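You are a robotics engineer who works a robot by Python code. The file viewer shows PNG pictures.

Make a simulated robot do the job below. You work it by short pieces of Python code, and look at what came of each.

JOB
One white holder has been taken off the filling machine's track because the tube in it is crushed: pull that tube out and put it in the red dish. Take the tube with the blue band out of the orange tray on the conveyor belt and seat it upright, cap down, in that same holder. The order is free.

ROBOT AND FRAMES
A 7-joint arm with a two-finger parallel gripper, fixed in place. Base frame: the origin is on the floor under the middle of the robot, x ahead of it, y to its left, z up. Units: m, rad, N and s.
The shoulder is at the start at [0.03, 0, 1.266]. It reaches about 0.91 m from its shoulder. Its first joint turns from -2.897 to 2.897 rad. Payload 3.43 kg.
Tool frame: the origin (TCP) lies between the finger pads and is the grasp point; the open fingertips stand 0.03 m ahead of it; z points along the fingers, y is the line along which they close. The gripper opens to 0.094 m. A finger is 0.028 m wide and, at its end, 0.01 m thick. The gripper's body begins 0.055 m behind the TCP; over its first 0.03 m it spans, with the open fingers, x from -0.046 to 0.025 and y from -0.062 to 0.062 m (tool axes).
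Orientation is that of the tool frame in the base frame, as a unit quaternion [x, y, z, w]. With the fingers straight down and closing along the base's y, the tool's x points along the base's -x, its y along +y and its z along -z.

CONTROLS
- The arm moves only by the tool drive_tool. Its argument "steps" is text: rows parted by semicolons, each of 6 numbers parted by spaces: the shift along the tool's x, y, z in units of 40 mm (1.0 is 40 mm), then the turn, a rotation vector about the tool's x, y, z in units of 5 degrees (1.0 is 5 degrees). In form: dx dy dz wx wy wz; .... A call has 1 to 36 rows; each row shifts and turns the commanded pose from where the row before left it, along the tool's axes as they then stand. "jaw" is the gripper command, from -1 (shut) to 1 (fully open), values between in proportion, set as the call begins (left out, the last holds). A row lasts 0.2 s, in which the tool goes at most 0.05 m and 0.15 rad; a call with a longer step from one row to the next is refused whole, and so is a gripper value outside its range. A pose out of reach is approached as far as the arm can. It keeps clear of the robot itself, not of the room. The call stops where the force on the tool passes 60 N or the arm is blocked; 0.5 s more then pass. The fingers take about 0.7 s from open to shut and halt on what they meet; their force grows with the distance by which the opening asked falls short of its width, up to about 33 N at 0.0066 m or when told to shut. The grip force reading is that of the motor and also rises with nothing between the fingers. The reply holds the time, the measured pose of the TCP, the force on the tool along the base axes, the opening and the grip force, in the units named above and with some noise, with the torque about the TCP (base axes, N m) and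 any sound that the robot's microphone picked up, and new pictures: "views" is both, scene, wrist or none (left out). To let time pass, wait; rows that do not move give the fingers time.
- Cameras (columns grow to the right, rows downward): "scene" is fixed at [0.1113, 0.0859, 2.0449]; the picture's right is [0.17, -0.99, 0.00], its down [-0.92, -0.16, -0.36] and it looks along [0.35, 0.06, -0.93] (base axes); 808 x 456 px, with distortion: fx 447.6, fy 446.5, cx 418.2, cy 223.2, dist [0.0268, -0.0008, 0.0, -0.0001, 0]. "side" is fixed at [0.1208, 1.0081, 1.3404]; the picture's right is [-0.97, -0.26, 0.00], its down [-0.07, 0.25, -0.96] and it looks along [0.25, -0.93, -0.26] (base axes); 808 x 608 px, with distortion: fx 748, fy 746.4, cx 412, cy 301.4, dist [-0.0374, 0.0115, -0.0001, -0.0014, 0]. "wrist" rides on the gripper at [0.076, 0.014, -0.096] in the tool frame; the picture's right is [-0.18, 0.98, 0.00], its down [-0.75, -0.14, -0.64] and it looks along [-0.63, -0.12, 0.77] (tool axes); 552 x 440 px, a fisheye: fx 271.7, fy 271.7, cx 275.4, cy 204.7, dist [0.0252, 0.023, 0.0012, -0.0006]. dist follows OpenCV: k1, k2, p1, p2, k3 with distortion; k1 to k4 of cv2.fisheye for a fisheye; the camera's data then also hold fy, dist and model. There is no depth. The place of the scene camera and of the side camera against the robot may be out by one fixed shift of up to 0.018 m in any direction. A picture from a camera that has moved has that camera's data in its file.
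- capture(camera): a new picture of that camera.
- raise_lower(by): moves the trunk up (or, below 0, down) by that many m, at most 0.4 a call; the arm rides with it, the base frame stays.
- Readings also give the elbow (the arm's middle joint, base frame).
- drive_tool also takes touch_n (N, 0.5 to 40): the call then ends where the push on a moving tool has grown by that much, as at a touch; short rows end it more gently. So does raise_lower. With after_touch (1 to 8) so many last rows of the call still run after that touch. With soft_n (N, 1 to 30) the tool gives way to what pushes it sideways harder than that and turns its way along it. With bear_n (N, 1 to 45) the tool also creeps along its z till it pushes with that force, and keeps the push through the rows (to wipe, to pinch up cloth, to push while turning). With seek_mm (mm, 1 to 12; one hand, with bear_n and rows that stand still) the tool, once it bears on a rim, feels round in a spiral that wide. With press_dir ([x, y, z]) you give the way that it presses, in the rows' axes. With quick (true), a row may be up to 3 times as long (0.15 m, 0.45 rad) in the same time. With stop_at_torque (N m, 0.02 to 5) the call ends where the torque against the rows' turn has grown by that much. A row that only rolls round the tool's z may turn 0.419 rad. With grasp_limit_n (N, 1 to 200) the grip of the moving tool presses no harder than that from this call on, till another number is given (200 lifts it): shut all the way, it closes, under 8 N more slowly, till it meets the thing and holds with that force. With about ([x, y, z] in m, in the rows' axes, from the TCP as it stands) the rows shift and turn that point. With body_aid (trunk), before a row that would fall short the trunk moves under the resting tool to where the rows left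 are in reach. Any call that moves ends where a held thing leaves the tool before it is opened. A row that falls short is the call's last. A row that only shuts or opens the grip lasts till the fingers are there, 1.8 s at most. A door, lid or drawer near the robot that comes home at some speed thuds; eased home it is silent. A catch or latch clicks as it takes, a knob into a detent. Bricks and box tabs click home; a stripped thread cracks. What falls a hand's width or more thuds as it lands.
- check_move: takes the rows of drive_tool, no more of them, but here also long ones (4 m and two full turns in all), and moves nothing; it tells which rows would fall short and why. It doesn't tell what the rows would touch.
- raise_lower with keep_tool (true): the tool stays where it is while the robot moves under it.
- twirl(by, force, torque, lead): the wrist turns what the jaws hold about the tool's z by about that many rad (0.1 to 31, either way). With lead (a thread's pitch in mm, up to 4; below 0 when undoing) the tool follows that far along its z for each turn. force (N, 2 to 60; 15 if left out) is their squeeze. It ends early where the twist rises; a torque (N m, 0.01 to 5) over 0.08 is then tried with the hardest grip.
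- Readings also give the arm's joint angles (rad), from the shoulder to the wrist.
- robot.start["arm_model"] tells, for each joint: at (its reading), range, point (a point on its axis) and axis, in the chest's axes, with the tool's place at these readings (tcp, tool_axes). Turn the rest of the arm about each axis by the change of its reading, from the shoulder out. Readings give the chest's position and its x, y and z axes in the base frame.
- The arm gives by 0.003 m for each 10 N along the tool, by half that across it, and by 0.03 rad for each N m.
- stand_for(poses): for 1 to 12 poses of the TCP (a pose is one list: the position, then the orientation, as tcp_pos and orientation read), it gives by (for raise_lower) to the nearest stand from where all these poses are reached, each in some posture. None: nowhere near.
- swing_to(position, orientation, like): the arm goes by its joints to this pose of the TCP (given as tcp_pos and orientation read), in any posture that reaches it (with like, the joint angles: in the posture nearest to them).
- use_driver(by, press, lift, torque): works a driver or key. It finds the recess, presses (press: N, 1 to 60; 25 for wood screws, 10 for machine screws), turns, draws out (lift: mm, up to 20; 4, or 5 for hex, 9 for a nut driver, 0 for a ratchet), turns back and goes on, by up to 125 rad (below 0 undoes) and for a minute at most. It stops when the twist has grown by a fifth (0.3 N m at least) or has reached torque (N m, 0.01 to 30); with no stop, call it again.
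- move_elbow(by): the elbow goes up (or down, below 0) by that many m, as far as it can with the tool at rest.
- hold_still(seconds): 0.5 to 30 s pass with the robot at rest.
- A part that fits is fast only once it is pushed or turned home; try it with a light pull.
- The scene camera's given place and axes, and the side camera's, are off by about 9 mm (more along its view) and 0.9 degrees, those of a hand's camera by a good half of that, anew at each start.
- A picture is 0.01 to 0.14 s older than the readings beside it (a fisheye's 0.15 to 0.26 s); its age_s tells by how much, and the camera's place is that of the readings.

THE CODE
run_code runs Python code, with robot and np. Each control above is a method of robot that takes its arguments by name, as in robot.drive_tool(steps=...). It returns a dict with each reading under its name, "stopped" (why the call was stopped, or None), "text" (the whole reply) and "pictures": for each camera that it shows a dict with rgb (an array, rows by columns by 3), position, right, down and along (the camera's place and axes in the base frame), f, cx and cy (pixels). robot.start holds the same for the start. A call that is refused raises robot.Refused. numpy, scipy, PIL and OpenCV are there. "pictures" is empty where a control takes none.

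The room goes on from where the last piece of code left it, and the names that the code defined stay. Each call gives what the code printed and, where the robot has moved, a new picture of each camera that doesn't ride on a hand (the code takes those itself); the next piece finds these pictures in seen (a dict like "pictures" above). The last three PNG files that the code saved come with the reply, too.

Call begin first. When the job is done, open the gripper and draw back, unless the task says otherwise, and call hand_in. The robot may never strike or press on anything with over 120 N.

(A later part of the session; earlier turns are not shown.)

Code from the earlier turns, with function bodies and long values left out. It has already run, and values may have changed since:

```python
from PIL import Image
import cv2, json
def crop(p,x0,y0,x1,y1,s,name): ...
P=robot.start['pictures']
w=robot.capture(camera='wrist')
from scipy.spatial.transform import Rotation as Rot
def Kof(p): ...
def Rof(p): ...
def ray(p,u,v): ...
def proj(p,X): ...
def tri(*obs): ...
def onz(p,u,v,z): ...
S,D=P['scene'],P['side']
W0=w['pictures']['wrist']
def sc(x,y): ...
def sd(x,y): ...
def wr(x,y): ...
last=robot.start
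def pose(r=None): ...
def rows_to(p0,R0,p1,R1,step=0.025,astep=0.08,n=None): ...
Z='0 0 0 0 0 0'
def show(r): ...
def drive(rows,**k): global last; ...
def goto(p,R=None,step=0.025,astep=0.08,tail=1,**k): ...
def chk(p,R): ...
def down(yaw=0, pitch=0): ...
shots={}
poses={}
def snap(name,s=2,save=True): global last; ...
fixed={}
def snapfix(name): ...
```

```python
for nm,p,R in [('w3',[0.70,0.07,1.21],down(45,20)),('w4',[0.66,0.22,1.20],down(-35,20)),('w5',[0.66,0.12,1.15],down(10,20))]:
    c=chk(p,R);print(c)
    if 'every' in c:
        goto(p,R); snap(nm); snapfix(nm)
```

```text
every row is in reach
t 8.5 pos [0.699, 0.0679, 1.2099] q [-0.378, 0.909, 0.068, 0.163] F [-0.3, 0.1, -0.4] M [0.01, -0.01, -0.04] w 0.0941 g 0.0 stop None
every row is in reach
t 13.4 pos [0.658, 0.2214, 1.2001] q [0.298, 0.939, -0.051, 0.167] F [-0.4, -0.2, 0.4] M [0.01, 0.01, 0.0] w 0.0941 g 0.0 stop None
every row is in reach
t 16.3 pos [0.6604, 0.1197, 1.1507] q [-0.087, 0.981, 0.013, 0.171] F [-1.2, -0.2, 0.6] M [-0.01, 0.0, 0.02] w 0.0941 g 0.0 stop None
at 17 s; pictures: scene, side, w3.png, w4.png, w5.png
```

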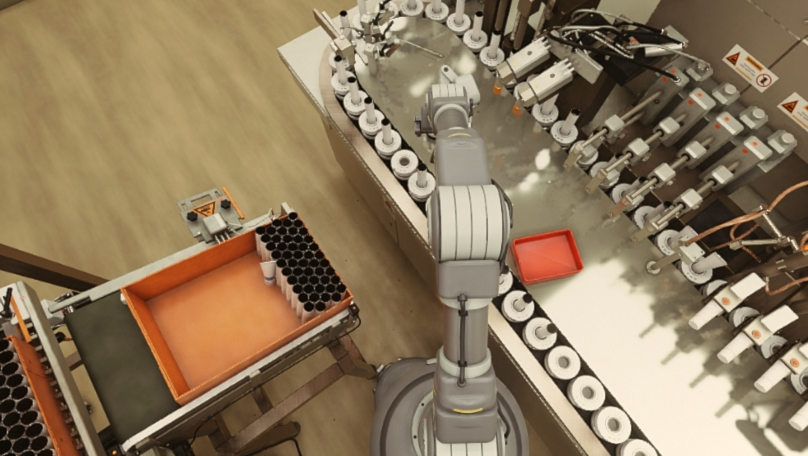

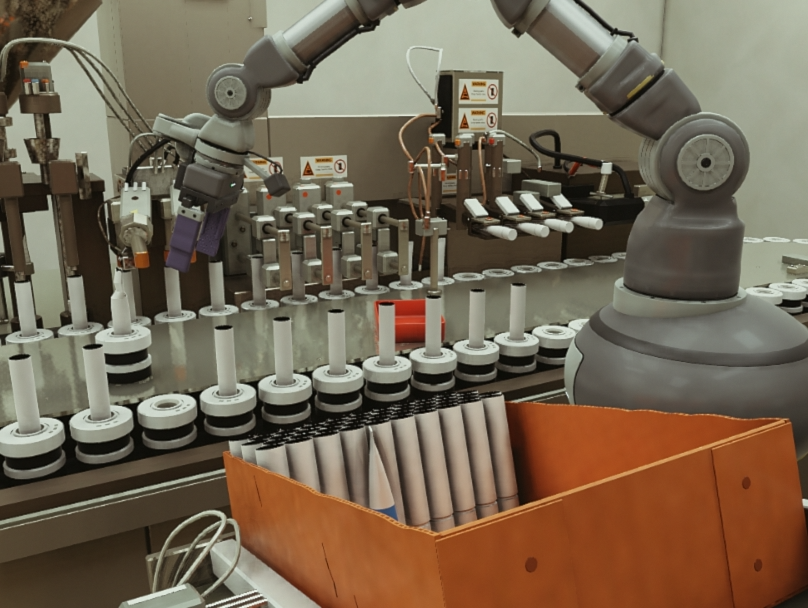

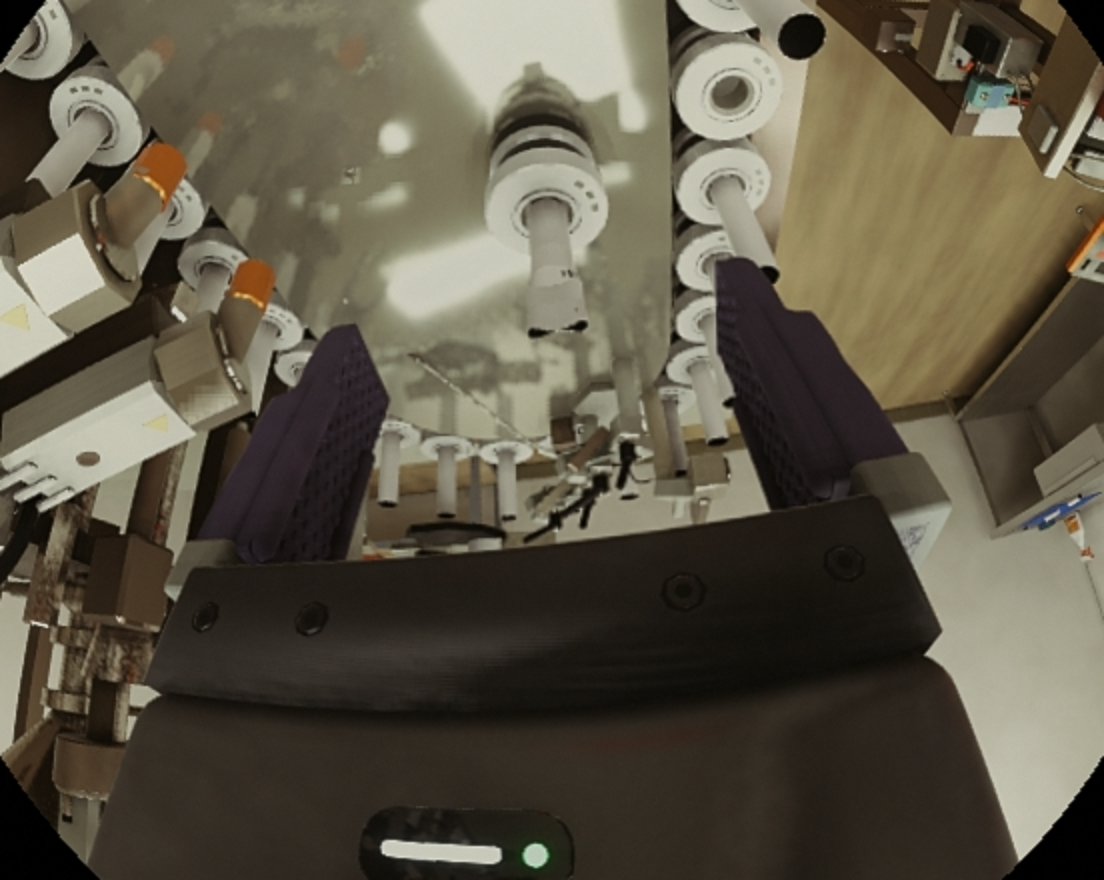

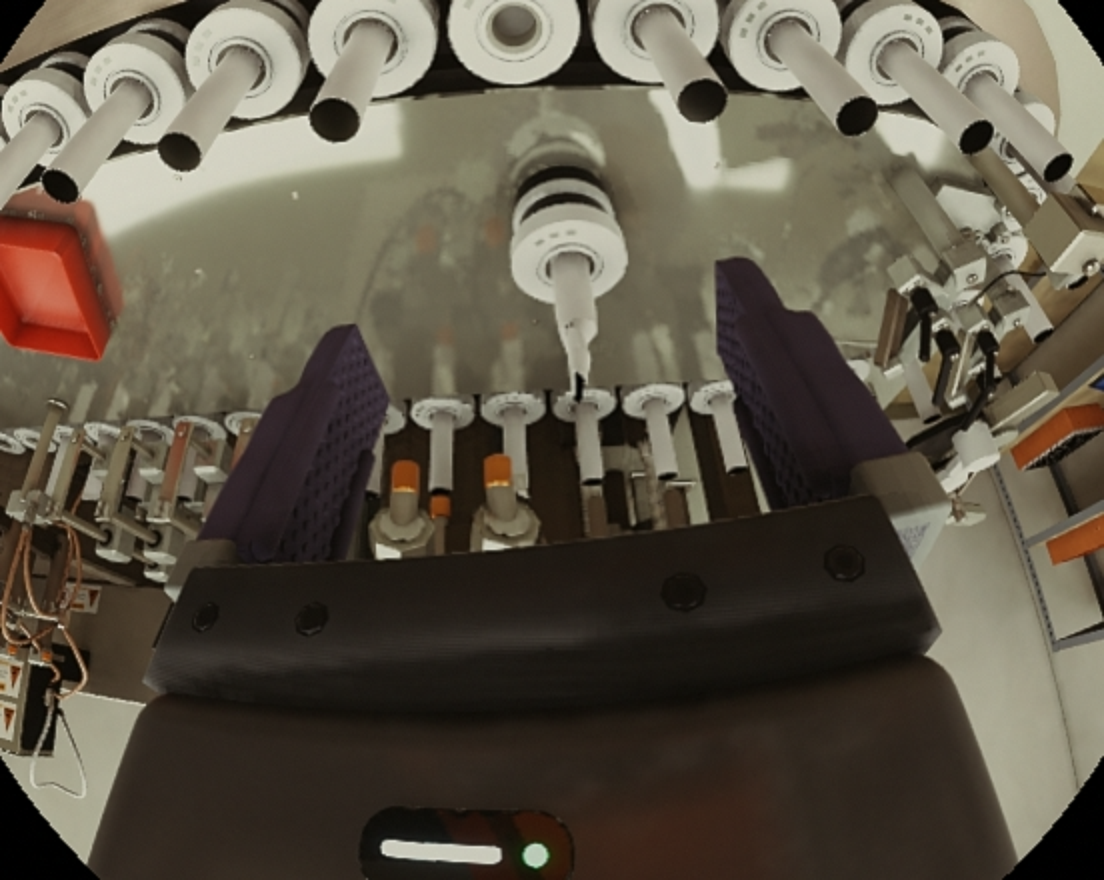

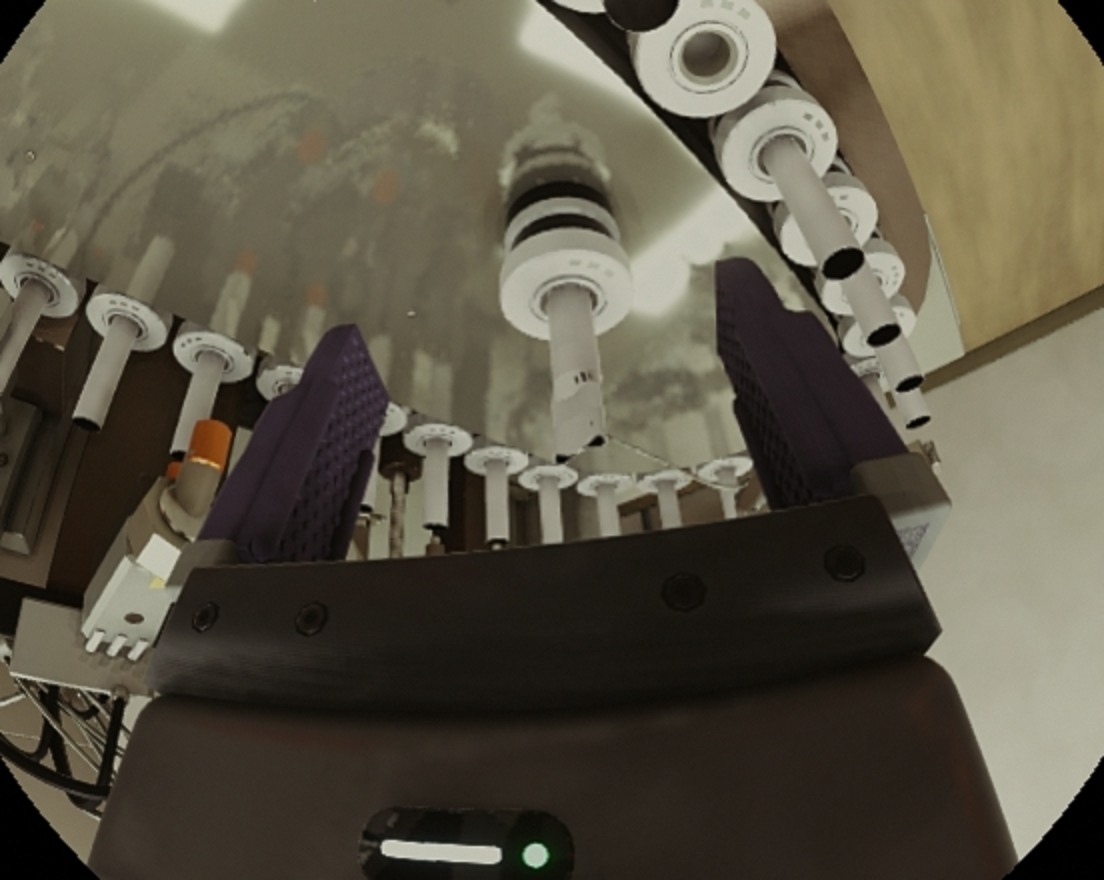

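```python
from scipy.optimize import least_squares
from scipy import ndimage as ndi
def blob(p,u,v,r=14):
    g=cv2.cvtColor(p['rgb'],cv2.COLOR_RGB2GRAY).astype(float)
    s=4;x0=max(0,int(u)-r);y0=max(0,int(v)-r)
    sub=cv2.resize(g[y0:int(v)+r+1,x0:int(u)+r+1],None,fx=s,fy=s,interpolation=cv2.INTER_CUBIC)
    iu,iv=int((u-x0+.5)*s),int((v-y0+.5)*s)
    th=sub[iv-2:iv+3,iu-2:iu+3].min()+40
    lab,_=ndi.label(sub<th); l=lab[iv,iu]
    if l==0: return u,v
    ys,xs=np.nonzero(lab==l); a,b=(xs.mean()+.5)/s-.5+x0,(ys.mean()+.5)/s-.5+y0
    return (a,b) if np.hypot(a-u,b-v)<1.3 else (u,v)
raw={'w0':{'E':(633,462),'T-1':(573,505),'T-2':(490,467),'T-3':(399,426),'T-5':(207,328),'T-6':(115,281),'T-7':(33,237)},
'w1':{'E':(672,137),'T-1':(608,96),'F1':(153,424)},
'w2':{'T1':(832,92),'T2':(877,181),'T3':(904,245),'T4':(910,292),'F1':(44,318)},
'w3':{'E':(729,92),'T-1':(802,36)},
'w4':{'E':(514,25),'T-1':(335,119),'T-2':(180,152),'T-3':(61,185),'T1':(702,100),'T2':(856,116),'T3':(976,136),'T4':(1058,167)},
'w5':{'E':(707,54),'T1':(843,263),'T2':(883,335),'T3':(909,383),'T4':(918,422),'F1':(87,424)}}
OBS=[]
for k,d in raw.items():
    for n,(x,y) in d.items():
        u,v=x/2-.25,y/2-.25
        if n!='E': u,v=blob(shots[k],u,v)
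        OBS.append((k,n,u,v,1.5 if n=='E' else 0.5))
shots['S']=S;shots['D']=D
for n,xy in {'E':(818,405),'T-1':(888,428),'T-2':(962,522),'T-3':(1043,623),'T-4':(1129,728),'T1':(741,247),'T2':(672,161),'T3':(606,78)}.items():
    _,u,v=sc(*xy)
    if n!='E':u,v=blob(S,u,v,7)
    OBS.append(('S',n,u,v,0.7))
for n,xy in {'E':(352,490),'T-1':(523,262),'T-2':(695,237),'T-3':(858,213),'T-4':(1010,191),'T-5':(1150,171),'T-6':(1283,152),'T-7':(1406,133),'T1':(128,319)}.items():
    _,u,v=sd(*xy); OBS.append(('D',n,u,v,0.7))
OBS.append(('D','T2',20,357,1.0))
OBS.append(('S','F1',300+1102/4-.4,447/4-.4,0.7))
CAL={'w':np.zeros(6),'S':np.zeros(6),'D':np.zeros(6)}
def corr(p,c=None,extra=None):
    if c is None: c=CAL['w' if p['model']=='fisheye' else ('S' if p['f']<500 else 'D')]
    if extra is not None: c=c+extra
    R=Rof(p); q=dict(p); q['position']=np.array(p['position'])+R.T@c[:3]
    R2=Rot.from_rotvec(c[3:]).as_matrix().T@R; q['right'],q['down'],q['along']=R2
    return q
def BA():
    names=sorted({o[1] for o in OBS}); ws=sorted({o[0] for o in OBS if o[0] not in('S','D')})
    X0=np.array([tri(*[(shots[k],u,v) for k,m,u,v,s in OBS if m==n])[0] for n in names])
    def f(x):
        c={'w':x[:6],'S':x[6:12],'D':x[12:18]}; e=x[18:18+6*len(ws)].reshape(-1,6); X=x[18+6*len(ws):].reshape(-1,3)
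        cams={k:corr(shots[k],c['w'],e[i]) for i,k in enumerate(ws)}; cams['S']=corr(S,c['S']);cams['D']=corr(D,c['D'])
        r=[]
        for k,cam in cams.items():
            oo=[o for o in OBS if o[0]==k]
            r.append(((proj(cam,X[[names.index(o[1]) for o in oo]])-np.array([o[2:4] for o in oo]))/np.array([[o[4]] for o in oo])).ravel())
        r+= [x[:3]/0.003,x[3:6]/0.006,x[6:9]/0.012,x[9:12]/0.01,x[12:15]/0.012,x[15:18]/0.01,(e[:,:3]/0.0005).ravel(),(e[:,3:]/0.002).ravel()]
        return np.concatenate(r)
    x0=np.concatenate([np.zeros(18+6*len(ws)),X0.ravel()])
    s=least_squares(f,x0,x_scale=0.001,loss='soft_l1'); x=s.x
    CAL.update(w=x[:6],S=x[6:12],D=x[12:18])
    cov=np.linalg.inv(s.jac.T@s.jac)
    print('cost',s.cost,len(s.fun)); print({k:v.round(4) for k,v in CAL.items()}); print('sd',np.sqrt(np.diag(cov))[:6].round(4))
    return dict(zip(names,x[18+6*len(ws):].reshape(-1,3).round(4)))
PT=BA()
for k,v in PT.items(): print(k,v)
def W(k,x,y,s=2): return (corr(shots[k]),(x+.5)/s-.5,(y+.5)/s-.5)
print(tri(W('w1',570,325),W('w2',540,133),W('w3',547,211),W('w4',571,264),W('w5',568,295)))
print(tri(W('w1',558,441),W('w2',534,292),W('w3',535,334),W('w5',561,459)),tri(W('w1',588,421),W('w2',572,266),W('w3',583,325),W('w5',600,440)))
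```

```text
cost 9.447881542009915 154
{'w': array([ 0.0041, -0.0002,  0.0031, -0.0018,  0.0008,  0.0019]), 'S': array([ 0.007 ,  0.0235, -0.0056, -0.0057, -0.0013, -0.0001]), 'D': array([ 0.0011,  0.0005,  0.008 , -0.002 , -0.0038, -0.004 ])}
sd [0.0016 0.0024 0.0015 0.0038 0.0039 0.0038]
E [0.6658 0.2138 0.9513]
F1 [ 0.834  -0.2133  1.0434]
T-1 [0.6093 0.157  1.0441]
T-2 [0.5518 0.0999 1.0439]
T-3 [0.495  0.042  1.0431]
T-4 [ 0.4373 -0.0162  1.043 ]
T-5 [ 0.3794 -0.0697  1.0437]
T-6 [ 0.3228 -0.131   1.0426]
T-7 [ 0.2651 -0.1874  1.0433]
T1 [0.7235 0.2717 1.0437]
T2 [0.7805 0.3286 1.0439]
T3 [0.8371 0.3853 1.0442]
T4 [0.8991 0.4362 1.0441]
(array([0.7783, 0.1423, 1.0138]), [0.0007, 0.0003, 0.0005, 0.0012, 0.001])
(array([0.7839, 0.1315, 1.1083]), [0.0013, 0.0003, 0.0003, 0.0008]) (array([0.7662, 0.1477, 1.1085]), [0.0009, 0.0005, 0.0003, 0.0011])
at 17 s; pictures: none, as the robot has not moved
```

```python
for nm,p,R in [('w6',[0.55,-0.12,1.20],down(0,-10)),('w7',[0.53,-0.10,1.15],down(-60,0))]:
    c=chk(p,R);print(c)
    if 'every' in c:
        goto(p,R); snap(nm); snapfix(nm)
```

```text
every row is in reach
t 19.7 pos [0.5516, -0.1213, 1.2004] q [-0.002, 0.996, 0.004, -0.086] F [-0.1, 0.3, 0.4] M [0.0, 0.0, 0.03] w 0.0941 g 0.0 stop None
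every row is in reach
t 23.5 pos [0.5294, -0.1009, 1.1487] q [0.5, 0.866, -0.001, 0.0] F [0.0, 0.2, -0.7] M [-0.01, -0.01, 0.0] w 0.0941 g 0.0 stop None
at 24 s; pictures: scene, side, w6.png, w7.png
```

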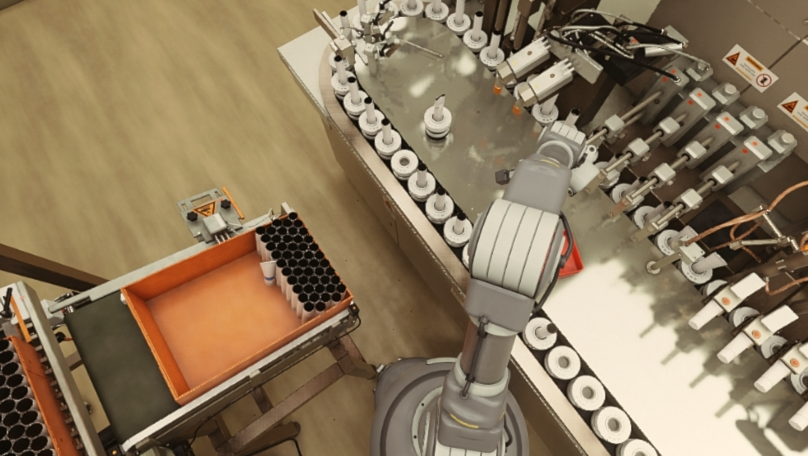

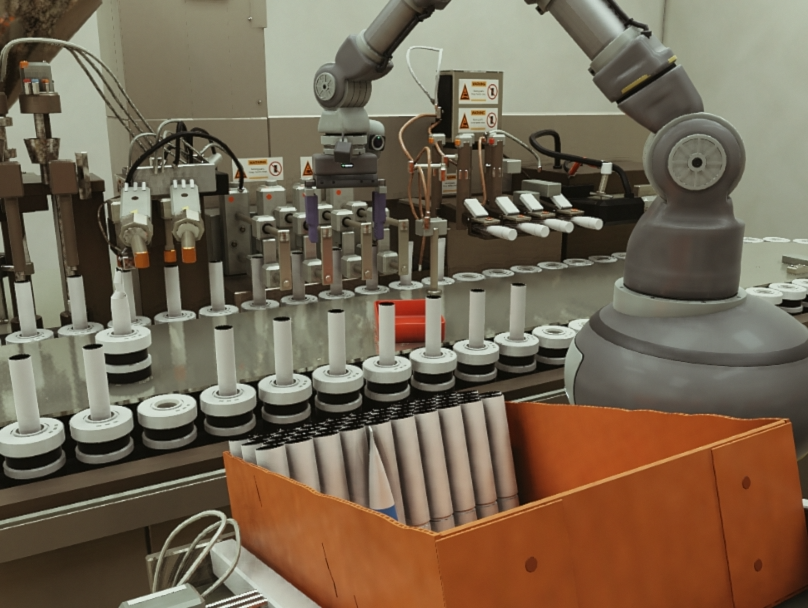

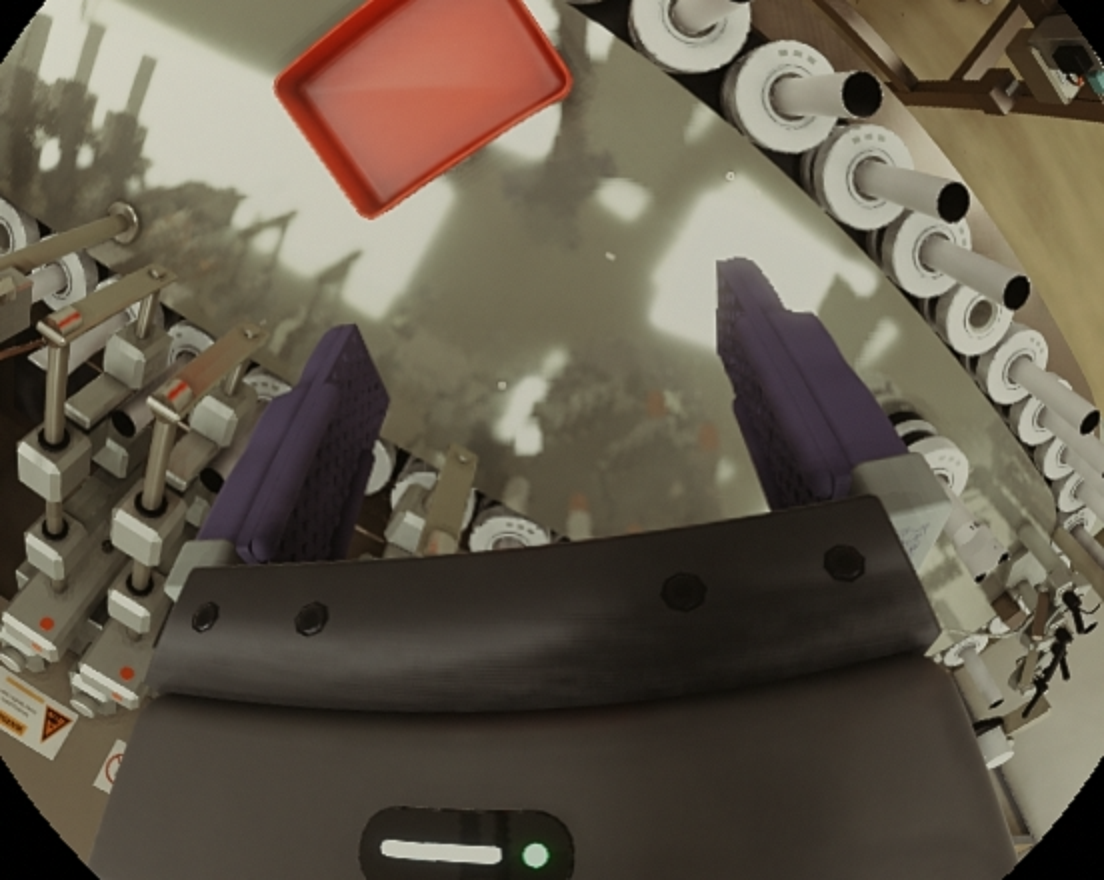

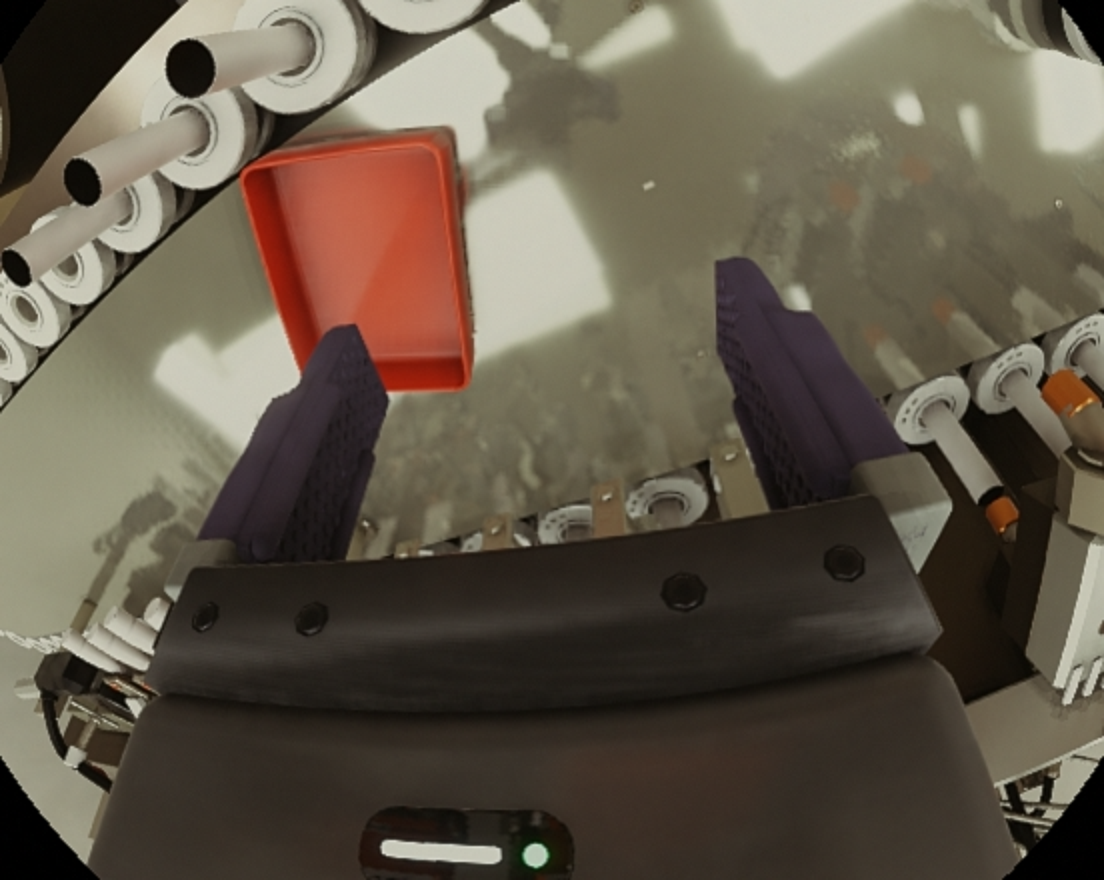

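```python
for k,d in {'w6':{'T-3':(862,94),'T-2':(953,201),'T-1':(1016,292),'T1':(1091,422)},'w7':{'T-5':(190,69),'T-6':(82,182),'T-7':(16,268)}}.items():
    for n,(x,y) in d.items():
        u,v=blob(shots[k],x/2-.25,y/2-.25); OBS.append((k,n,u,v,0.5))
def add(n,**kw):
    for k,(x,y) in kw.items(): OBS.append((k,n,x/2-.25,y/2-.25,0.6))
add('speck1',w1=(386,89),w4=(295,195),w6=(609,256),w7=(648,185))
add('speck2',w1=(439,351),w2=(377,176),w5=(411,314))
add('speck3',w1=(142,192),w5=(30,155),w6=(502,385))
PT=BA()
for k,v in PT.items(): print(k,v)
def SS(x,y,x0,y0,s): return (corr(S),x0+(x+.5)/s-.5,y0+(y+.5)/s-.5)
print('A',tri(SS(190,248,490,210,8),W('w6',569,84),W('w7',440,140)))
print('B',tri(SS(635,155,490,210,8),W('w6',370,217),W('w7',466,387),W('w4',99,357)))
print('C',tri(SS(745,470,490,210,8),W('w6',277,86)))
print('D',tri(SS(280,582,490,210,8),W('w7',245,174)))
print('floorB',tri(SS(603,192,490,210,8),W('w6',379,203),W('w7',459,357)))
print('floorC',tri(SS(697,482,490,210,8),W('w6',299,88)))
print('arm1',tri(W('w6',464,458),W('w7',729,457)),'arm2',tri(W('w6',251,335),W('w7',607,497)),'arm3',tri(W('w6',156,272),W('w7',497,530)),'post',tri(W('w6',122,222),W('w7',366,526)))
print(tri(W('w1',570,325),W('w2',540,133),W('w3',547,211),W('w4',571,264),W('w5',568,295)))
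```

```text
cost 153.60274223295124 200
{'w': array([ 0.0037, -0.0006,  0.0018,  0.0063, -0.0003,  0.0015]), 'S': array([ 0.007 ,  0.0268, -0.0103, -0.0062, -0.0022,  0.0008]), 'D': array([ 0.0079,  0.0013,  0.0008, -0.0028, -0.0069, -0.0089])}
sd [0.0012 0.0016 0.0012 0.0037 0.0026 0.0028]
E [0.6637 0.2144 0.9468]
F1 [ 0.8316 -0.215   1.0412]
T-1 [0.6068 0.157  1.0408]
T-2 [0.549  0.0998 1.0412]
T-3 [0.4915 0.0424 1.0412]
T-4 [ 0.4339 -0.0165  1.041 ]
T-5 [ 0.3763 -0.0708  1.0412]
T-6 [ 0.3188 -0.129   1.0424]
T-7 [ 0.2612 -0.1865  1.0428]
T1 [0.7225 0.273  1.0399]
T2 [0.7802 0.3304 1.0398]
T3 [0.8379 0.3882 1.0394]
T4 [0.9014 0.4401 1.0386]
speck1 [ 0.639  -0.0913  0.8035]
speck2 [0.8553 0.0315 0.9463]
speck3 [ 0.6652 -0.1832  0.9488]
A (array([ 0.4715, -0.0978,  0.9728]), [0.0027, 0.0023, 0.0033])
B (array([ 0.5224, -0.2322,  0.9808]), [0.0019, 0.0012, 0.0015, 0.0019])
C (array([ 0.4259, -0.27  ,  0.9813]), [0.0015, 0.0015])
D (array([ 0.3708, -0.1379,  0.9719]), [0.0006, 0.0006])
floorB (array([ 0.5164, -0.2298,  0.9591]), [0.002, 0.0013, 0.0024])
floorC (array([ 0.4274, -0.2645,  0.959 ]), [0.0002, 0.0002])
arm1 (array([ 0.6851, -0.2059,  1.0121]), [0.0012, 0.0012]) arm2 (array([ 0.5821, -0.2529,  1.06  ]), [0.0398, 0.0398]) arm3 (array([ 0.5364, -0.3131,  1.0486]), [0.0375, 0.0375]) post (array([ 0.4672, -0.4878,  0.917 ]), [0.0035, 0.0035])
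(array([0.7784, 0.1419, 1.0084]), [0.0006, 0.0003, 0.0006, 0.001, 0.0004])
at 24 s; pictures: none, as the robot has not moved
```

```python
OBS=[o for o in OBS if o[1]!='speck1']
add('speck1',w4=(295,195)); OBS=OBS[:-1]
PT=BA()
for k,v in PT.items(): print(k,v)
for k,n,u,v,s in OBS:
    e=proj(corr(shots[k]),PT[n])[0]-[u,v]
    if np.linalg.norm(e)>1.2: print(k,n,e.round(1))
print('A',tri(SS(190,248,490,210,8),W('w6',569,84),W('w7',440,140)))
print('B',tri(SS(635,155,490,210,8),W('w6',370,217),W('w7',466,387),W('w4',99,357)))
print('C',tri(SS(745,470,490,210,8),W('w6',277,86)))
print('D',tri(SS(280,582,490,210,8),W('w7',245,174)))
print('floorB',tri(SS(603,192,490,210,8),W('w6',379,203),W('w7',459,357)))
print('floorC',tri(SS(697,482,490,210,8),W('w6',299,88)))
print('arm1',tri(W('w6',464,458),W('w7',729,457)),'arm3',tri(W('w6',251,335),W('w7',497,530)))
print(tri(W('w1',570,325),W('w2',540,133),W('w3',547,211),W('w4',571,264),W('w5',568,295)))
```

```text
cost 12.123895095988022 192
{'w': array([ 0.0039, -0.0006,  0.0024, -0.0003,  0.0005,  0.0023]), 'S': array([ 0.0065,  0.0254, -0.0073, -0.0053, -0.0011,  0.0003]), 'D': array([ 0.003 ,  0.0009,  0.0052, -0.0021, -0.0042, -0.0053])}
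sd [0.0012 0.0015 0.0012 0.0032 0.0025 0.0027]
E [0.665 0.214 0.95 ]
F1 [ 0.8334 -0.2141  1.0426]
T-1 [0.6083 0.1569 1.0431]
T-2 [0.5507 0.0996 1.043 ]
T-3 [0.4935 0.0423 1.0428]
T-4 [ 0.4358 -0.0163  1.0425]
T-5 [ 0.3784 -0.0721  1.042 ]
T-6 [ 0.3209 -0.1298  1.043 ]
T-7 [ 0.2633 -0.1871  1.0433]
T1 [0.7231 0.2721 1.0427]
T2 [0.7802 0.3291 1.0428]
T3 [0.8371 0.3861 1.043 ]
T4 [0.8993 0.4371 1.0429]
speck2 [0.8577 0.0322 0.9483]
speck3 [ 0.6677 -0.1819  0.9495]
w0 E [0.1 1.4]
w3 E [1.3 0.6]
w4 E [-0.9  1.3]
w5 E [-1.   0.7]
A (array([ 0.4736, -0.0979,  0.9759]), [0.0019, 0.0016, 0.0022])
B (array([ 0.5242, -0.2312,  0.9838]), [0.0016, 0.0013, 0.0011, 0.0016])
C (array([ 0.4287, -0.2693,  0.9817]), [0.0016, 0.0016])
D (array([ 0.3733, -0.1378,  0.9745]), [0.0013, 0.0013])
floorB (array([ 0.5179, -0.2282,  0.964 ]), [0.0015, 0.0008, 0.0022])
floorC (array([ 0.4303, -0.2639,  0.9593]), [0.0001, 0.0001])
arm1 (array([ 0.6835, -0.2041,  1.0177]), [0.0006, 0.0006]) arm3 (array([ 0.5714, -0.3205,  1.0158]), [0.0002, 0.0002])
(array([0.7783, 0.1422, 1.0121]), [0.0007, 0.0003, 0.0005, 0.0012, 0.0008])
at 24 s; pictures: none, as the robot has not moved
```

```python
H=np.array([0.7783,0.1422,1.012])
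Rg=down(42,60); zt=Rg.apply([0,0,1])
G=np.array([H[0],H[1],1.046])-0.008*zt
print(G)
goto([0.58,0.0,1.21],down(10,15))
pre=G-0.07*zt+[0,0,0.08]
print(pre,chk(pre,Rg))
goto(pre,Rg); snap('w8'); print(last['joint angles'],last['elbow'])
print(chk(G,Rg))
```

```text
[0.77315134 0.13756413 1.05      ]
t 27.7 pos [0.5807, -0.0011, 1.21] q [-0.085, 0.988, 0.01, 0.131] F [0.7, 0.4, -0.1] M [0.02, 0.02, 0.02] w 0.0941 g 0.1 stop None
[0.72810058 0.09700024 1.165     ] every row is in reach
t 30.6 pos [0.7273, 0.099, 1.1668] q [-0.311, 0.808, 0.182, 0.465] F [0.0, 0.0, 0.1] M [-0.03, 0.02, -0.02] w 0.0941 g 0.0 stop None
[0.616, 1.127, 0.998, 1.485, 0.106, 0.134, -1.183] [0.3256, -0.1701, 1.4018]
every row is in reach
at 31 s; pictures: scene, side, w8.png
```

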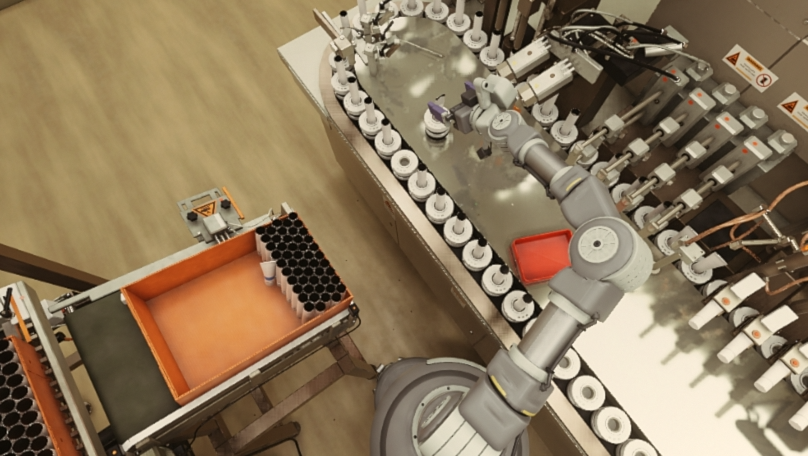

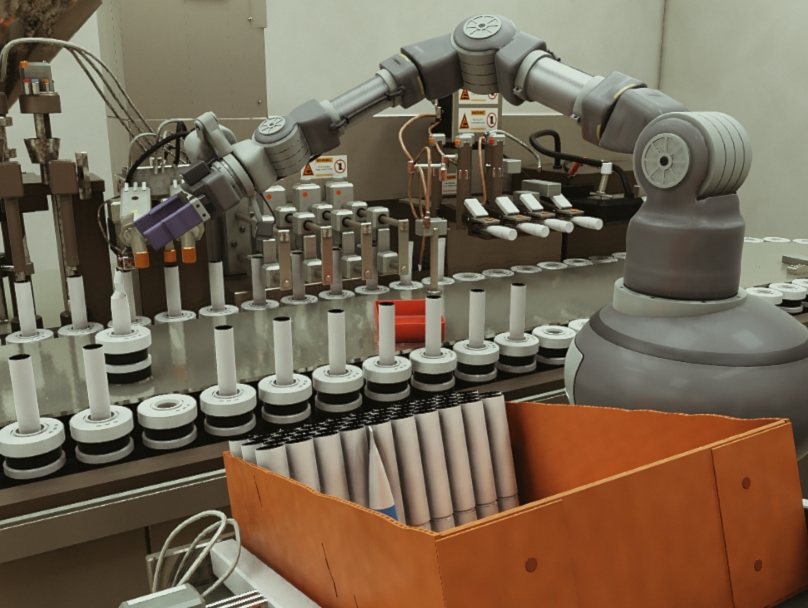

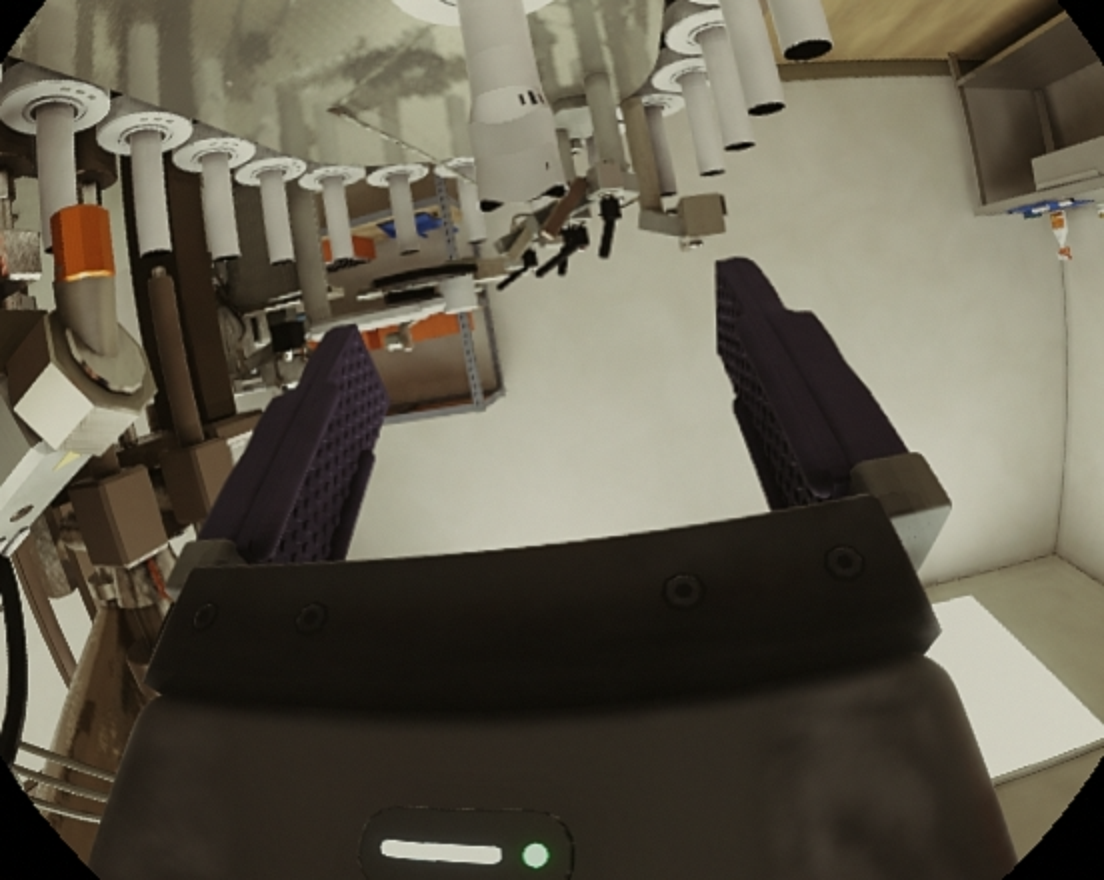

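```python
hd=np.array([np.cos(np.radians(42)),np.sin(np.radians(42)),0])
goto(G-0.045*hd+[0,0,0.02],Rg,step=0.015); c=snap('w9'); print(last['joint angles'],last['elbow'])
def overlay(cam,pts,name,s=2,box=None,lines=()):
    im=cam['rgb']; box=box or (0,0,im.shape[1],im.shape[0])
    a=np.array(Image.fromarray(im).crop(box).resize((int((box[2]-box[0])*s),int((box[3]-box[1])*s)),Image.BICUBIC))
    cc=corr(cam)
    T=lambda X:(proj(cc,X)-box[:2]+.5)*s-.5
    if len(pts):
        for q in T(pts): cv2.circle(a,(int(round(q[0])),int(round(q[1]))),2,(255,0,0),-1)
    for L in lines: cv2.polylines(a,[np.round(T(L)).astype(np.int32)],False,(0,255,0),1)
    Image.fromarray(a).save(name)
def circ(c,r,n=40,R=None):
    t=np.linspace(0,2*np.pi,n); q=np.c_[r*np.cos(t),r*np.sin(t),0*t]
    return np.array(c)+(R.apply(q) if R is not None else q)
overlay(c,[H+[0,0,z] for z in np.arange(0,0.1,0.01)],'w9.png',lines=[circ(H,0.039),circ(H+[0,0,0.03],0.0125)])
```

```text
t 33.0 pos [0.7381, 0.1056, 1.0679] q [-0.313, 0.808, 0.18, 0.466] F [0.1, -0.1, 0.7] M [0.03, 0.0, 0.01] w 0.0941 g 0.1 stop None
[0.576, 1.36, 0.998, 1.393, 0.012, 0.068, -1.271] [0.3474, -0.1711, 1.3219]
at 34 s; pictures: scene, side, w9.png
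```

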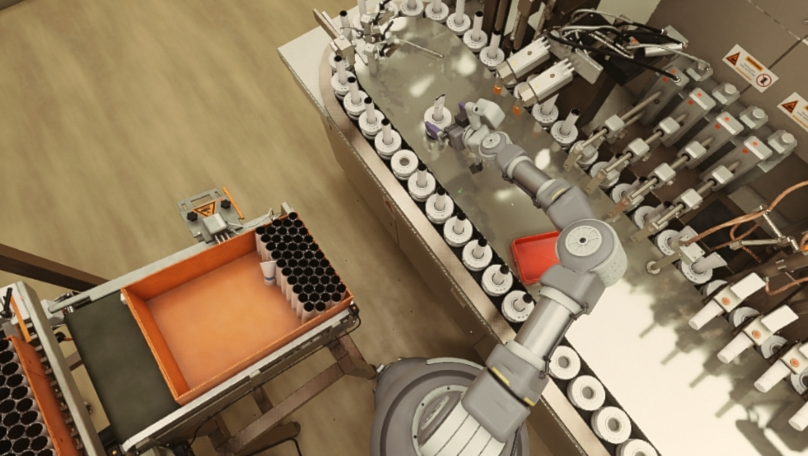

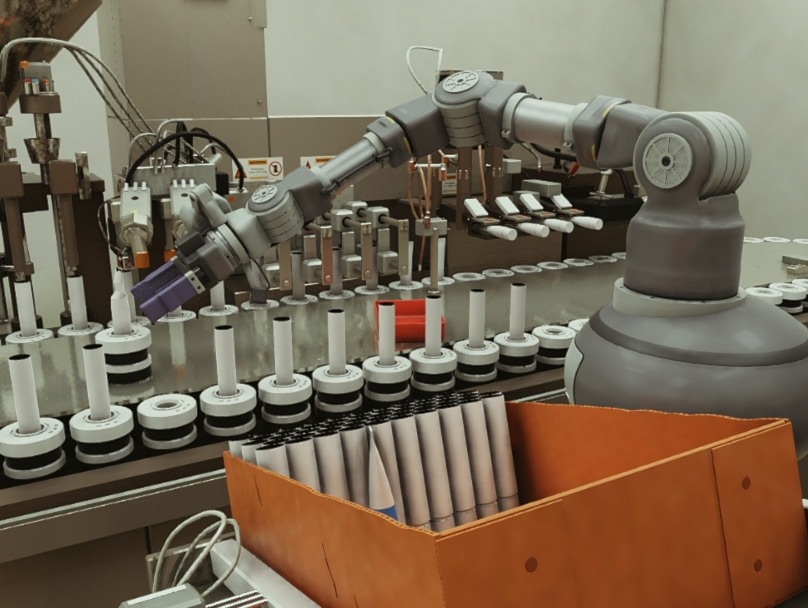

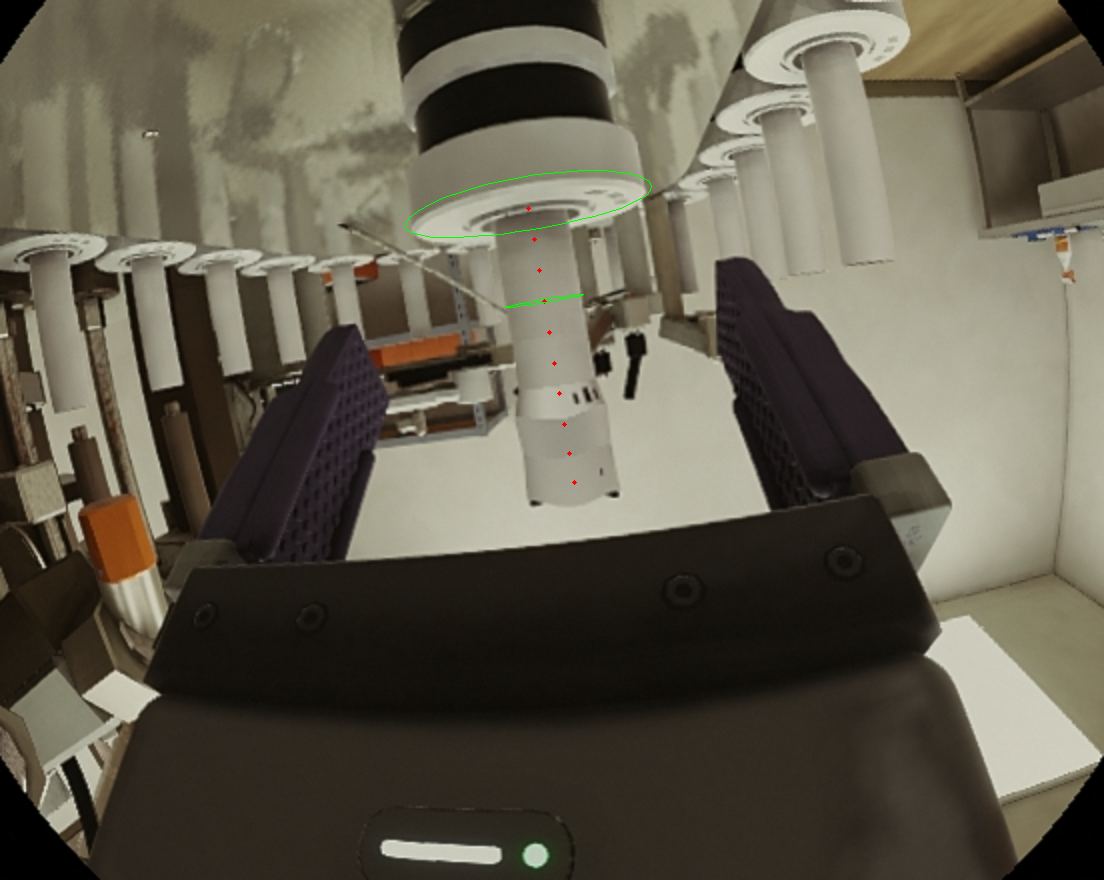

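```python
G=G+[0,0,0.002]
goto(G,Rg,step=0.01,touch_n=6)
p,R=pose(); print('err',(p-G).round(4))
c=snap('w10'); 
overlay(c,[H+[0,0,z] for z in np.arange(0,0.1,0.01)],'w10.png',lines=[circ(H+[0,0,0.002],0.039),circ(H+[0,0,0.03],0.0125)])
crop(robot.capture(camera='side')['pictures']['side'],50,220,290,400,4,'a.png')
print(last['joint angles'],last['elbow'])
```

```text
t 36.0 pos [0.7737, 0.1379, 1.0538] q [-0.31, 0.809, 0.178, 0.467] F [0.5, -0.2, -0.1] M [-0.06, 0.0, 0.0] w 0.0941 g 0.2 stop None
err [0.0005 0.0003 0.0018]
[0.44, 1.419, 0.97, 1.199, 0.016, 0.112, -1.248] [0.3705, -0.1251, 1.2994]
at 36 s; pictures: scene, side, w10.png, a.png
```

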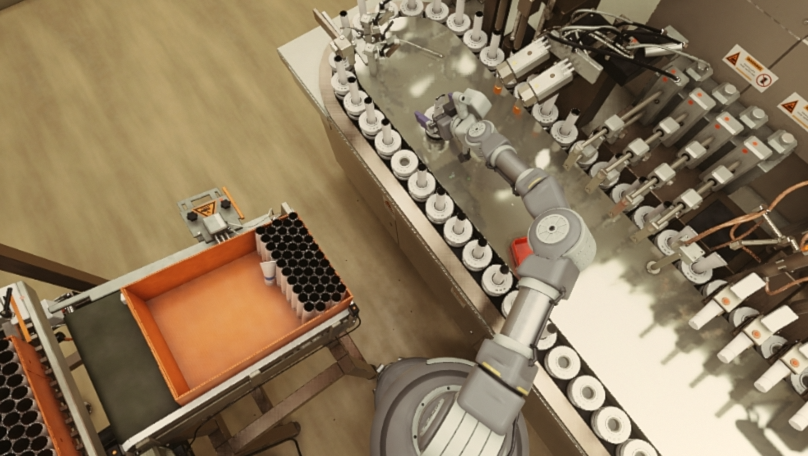

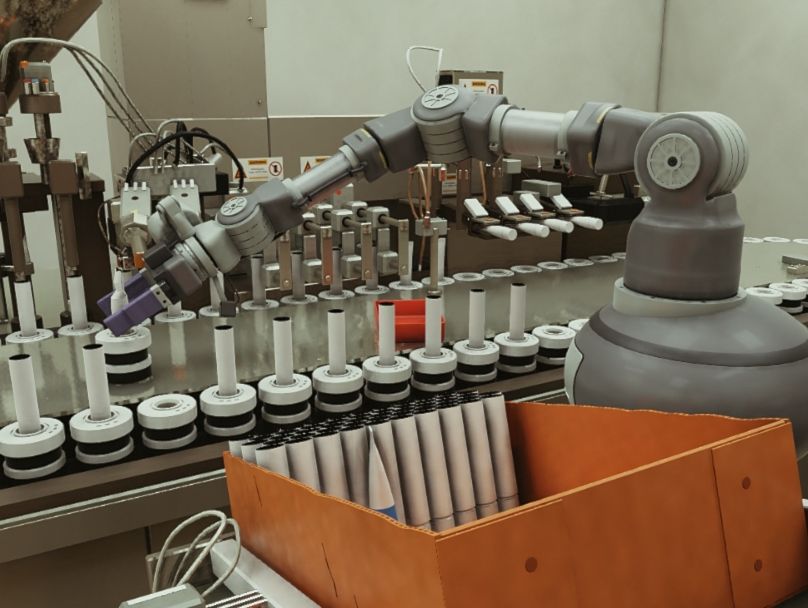

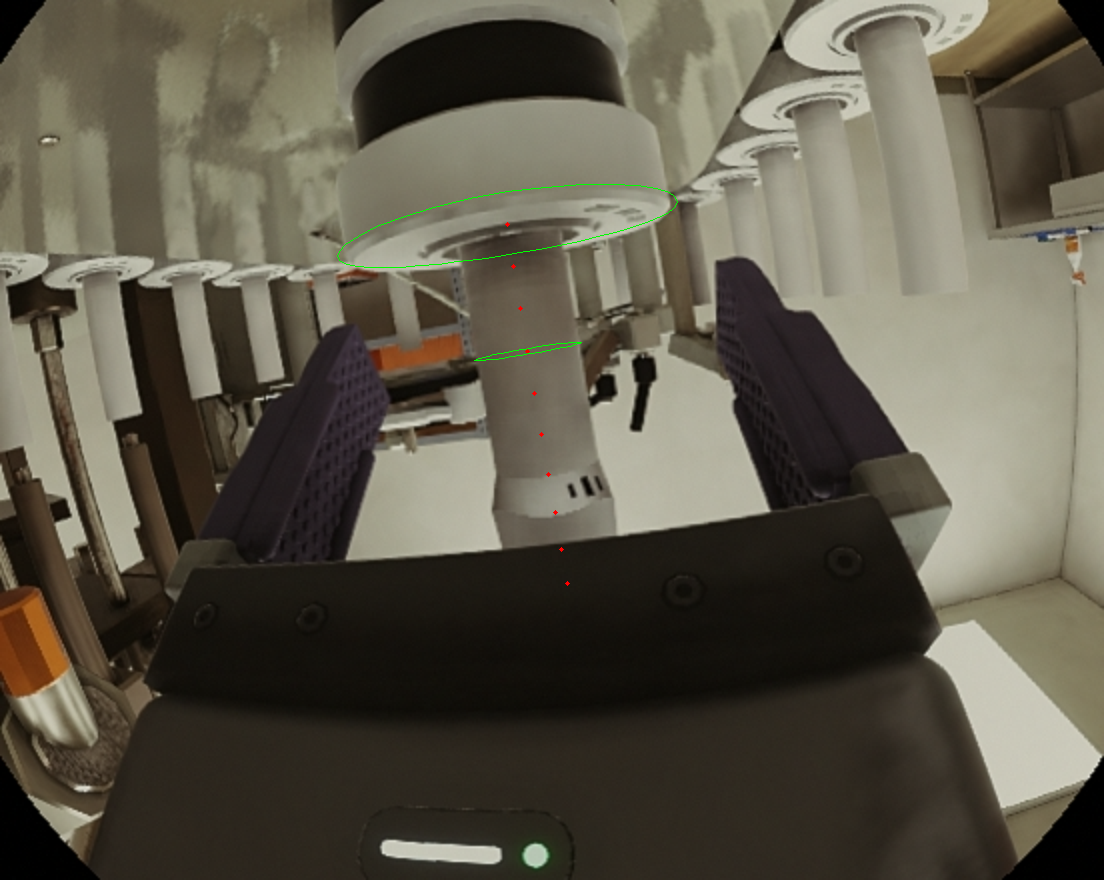

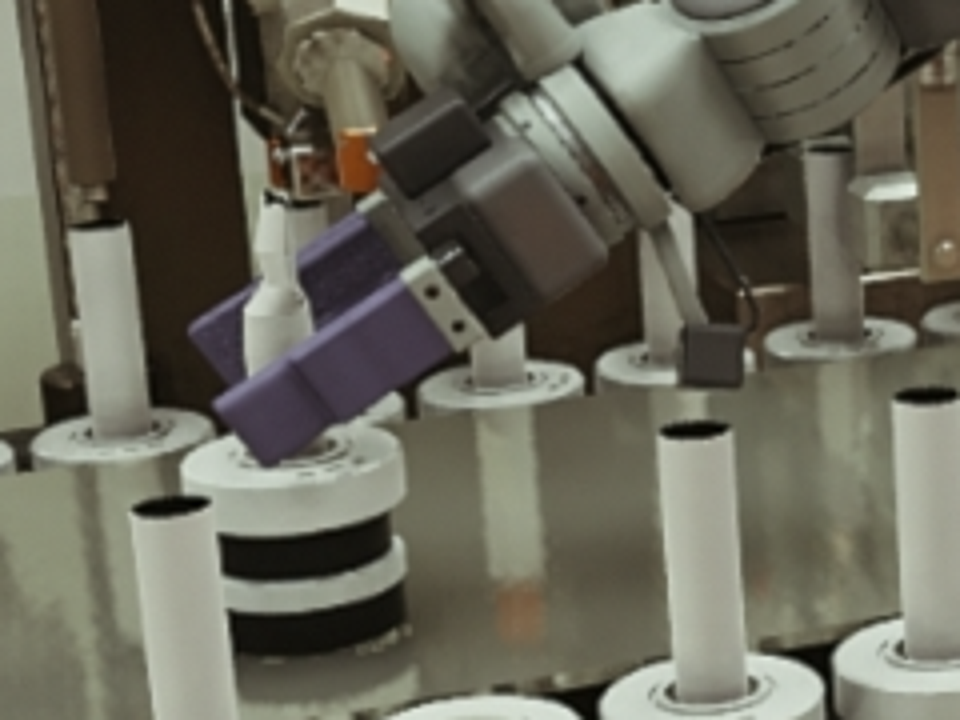

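```python
print(robot.hold_still(seconds=1.0)['text'])
drive([Z]*8,jaw=-1,grasp_limit_n=15); print(last['text'])
c=snap('w11')
p,R=pose()
goto(p+[0,0,0.015],R,step=0.003,tail=4); print(last['text'])
c=snap('w12')
crop(robot.capture(camera='side')['pictures']['side'],50,220,290,400,4,'a.png')
```

```text
t: 37.5
tcp_pos: [0.7735, 0.1379, 1.0538]
orientation: [-0.311, 0.808, 0.178, 0.468]
contact_force: [-0.7, -0.6, 0.2]
mean force: [-0.11, 0.1, 0.27]
moment: [-0.02, 0.01, 0.01]
width: 0.0941
grip_force: 0.1
joint angles: [0.44, 1.419, 0.97, 1.199, 0.016, 0.11, -1.248]
elbow: [0.3705, -0.1251, 1.2994]
trunk travel left (down, up): [-0.275, 0.315]
chest position: [0.0, -0.0002, 1.2655]
chest axes: [[1.0, 0.0, -0.0003], [0.0, 1.0, 0.0], [0.0003, 0.0, 1.0]]
t 42.8 pos [0.7736, 0.1382, 1.0538] q [-0.309, 0.808, 0.178, 0.47] F [0.0, 0.3, 0.5] M [0.02, 0.01, 0.0] w 0.0257 g 15.4 stop None
t: 42.8
tcp_pos: [0.7736, 0.1382, 1.0538]
orientation: [-0.309, 0.808, 0.178, 0.47]
contact_force: [0.0, 0.3, 0.5]
mean force: [-0.01, -0.09, 0.32]
moment: [0.02, 0.01, 0.0]
width: 0.0257
grip_force: 15.4
joint angles: [0.442, 1.422, 0.976, 1.199, 0.012, 0.108, -1.25]
elbow: [0.3715, -0.1262, 1.2996]
joints allow a turn about the tool's z of: [5.236, -2.793]
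trunk travel left (down, up): [-0.275, 0.315]
chest position: [0.0, -0.0003, 1.2655]
chest axes: [[1.0, 0.0, -0.0003], [0.0, 1.0, 0.0001], [0.0003, -0.0001, 1.0]]
t 45.2 pos [0.7748, 0.1405, 1.0694] q [-0.309, 0.808, 0.178, 0.469] F [-0.9, 0.3, 0.4] M [0.03, 0.05, 0.01] w 0.0257 g 15.4 stop None
t: 45.2
tcp_pos: [0.7748, 0.1405, 1.0694]
orientation: [-0.309, 0.808, 0.178, 0.469]
contact_force: [-0.9, 0.3, 0.4]
mean force: [-0.06, 0.14, 0.01]
moment: [0.03, 0.05, 0.01]
width: 0.0257
grip_force: 15.4
joint angles: [0.436, 1.388, 0.963, 1.206, 0.024, 0.117, -1.227]
elbow: [0.3716, -0.1252, 1.3106]
joints allow a turn about the tool's z of: [5.236, -2.793]
trunk travel left (down, up): [-0.275, 0.315]
chest position: [0.0, -0.0002, 1.2655]
chest axes: [[1.0, 0.0, -0.0003], [0.0, 1.0, 0.0], [0.0003, 0.0, 1.0]]
at 46 s; pictures: scene, side, w11.png, w12.png, a.png
```

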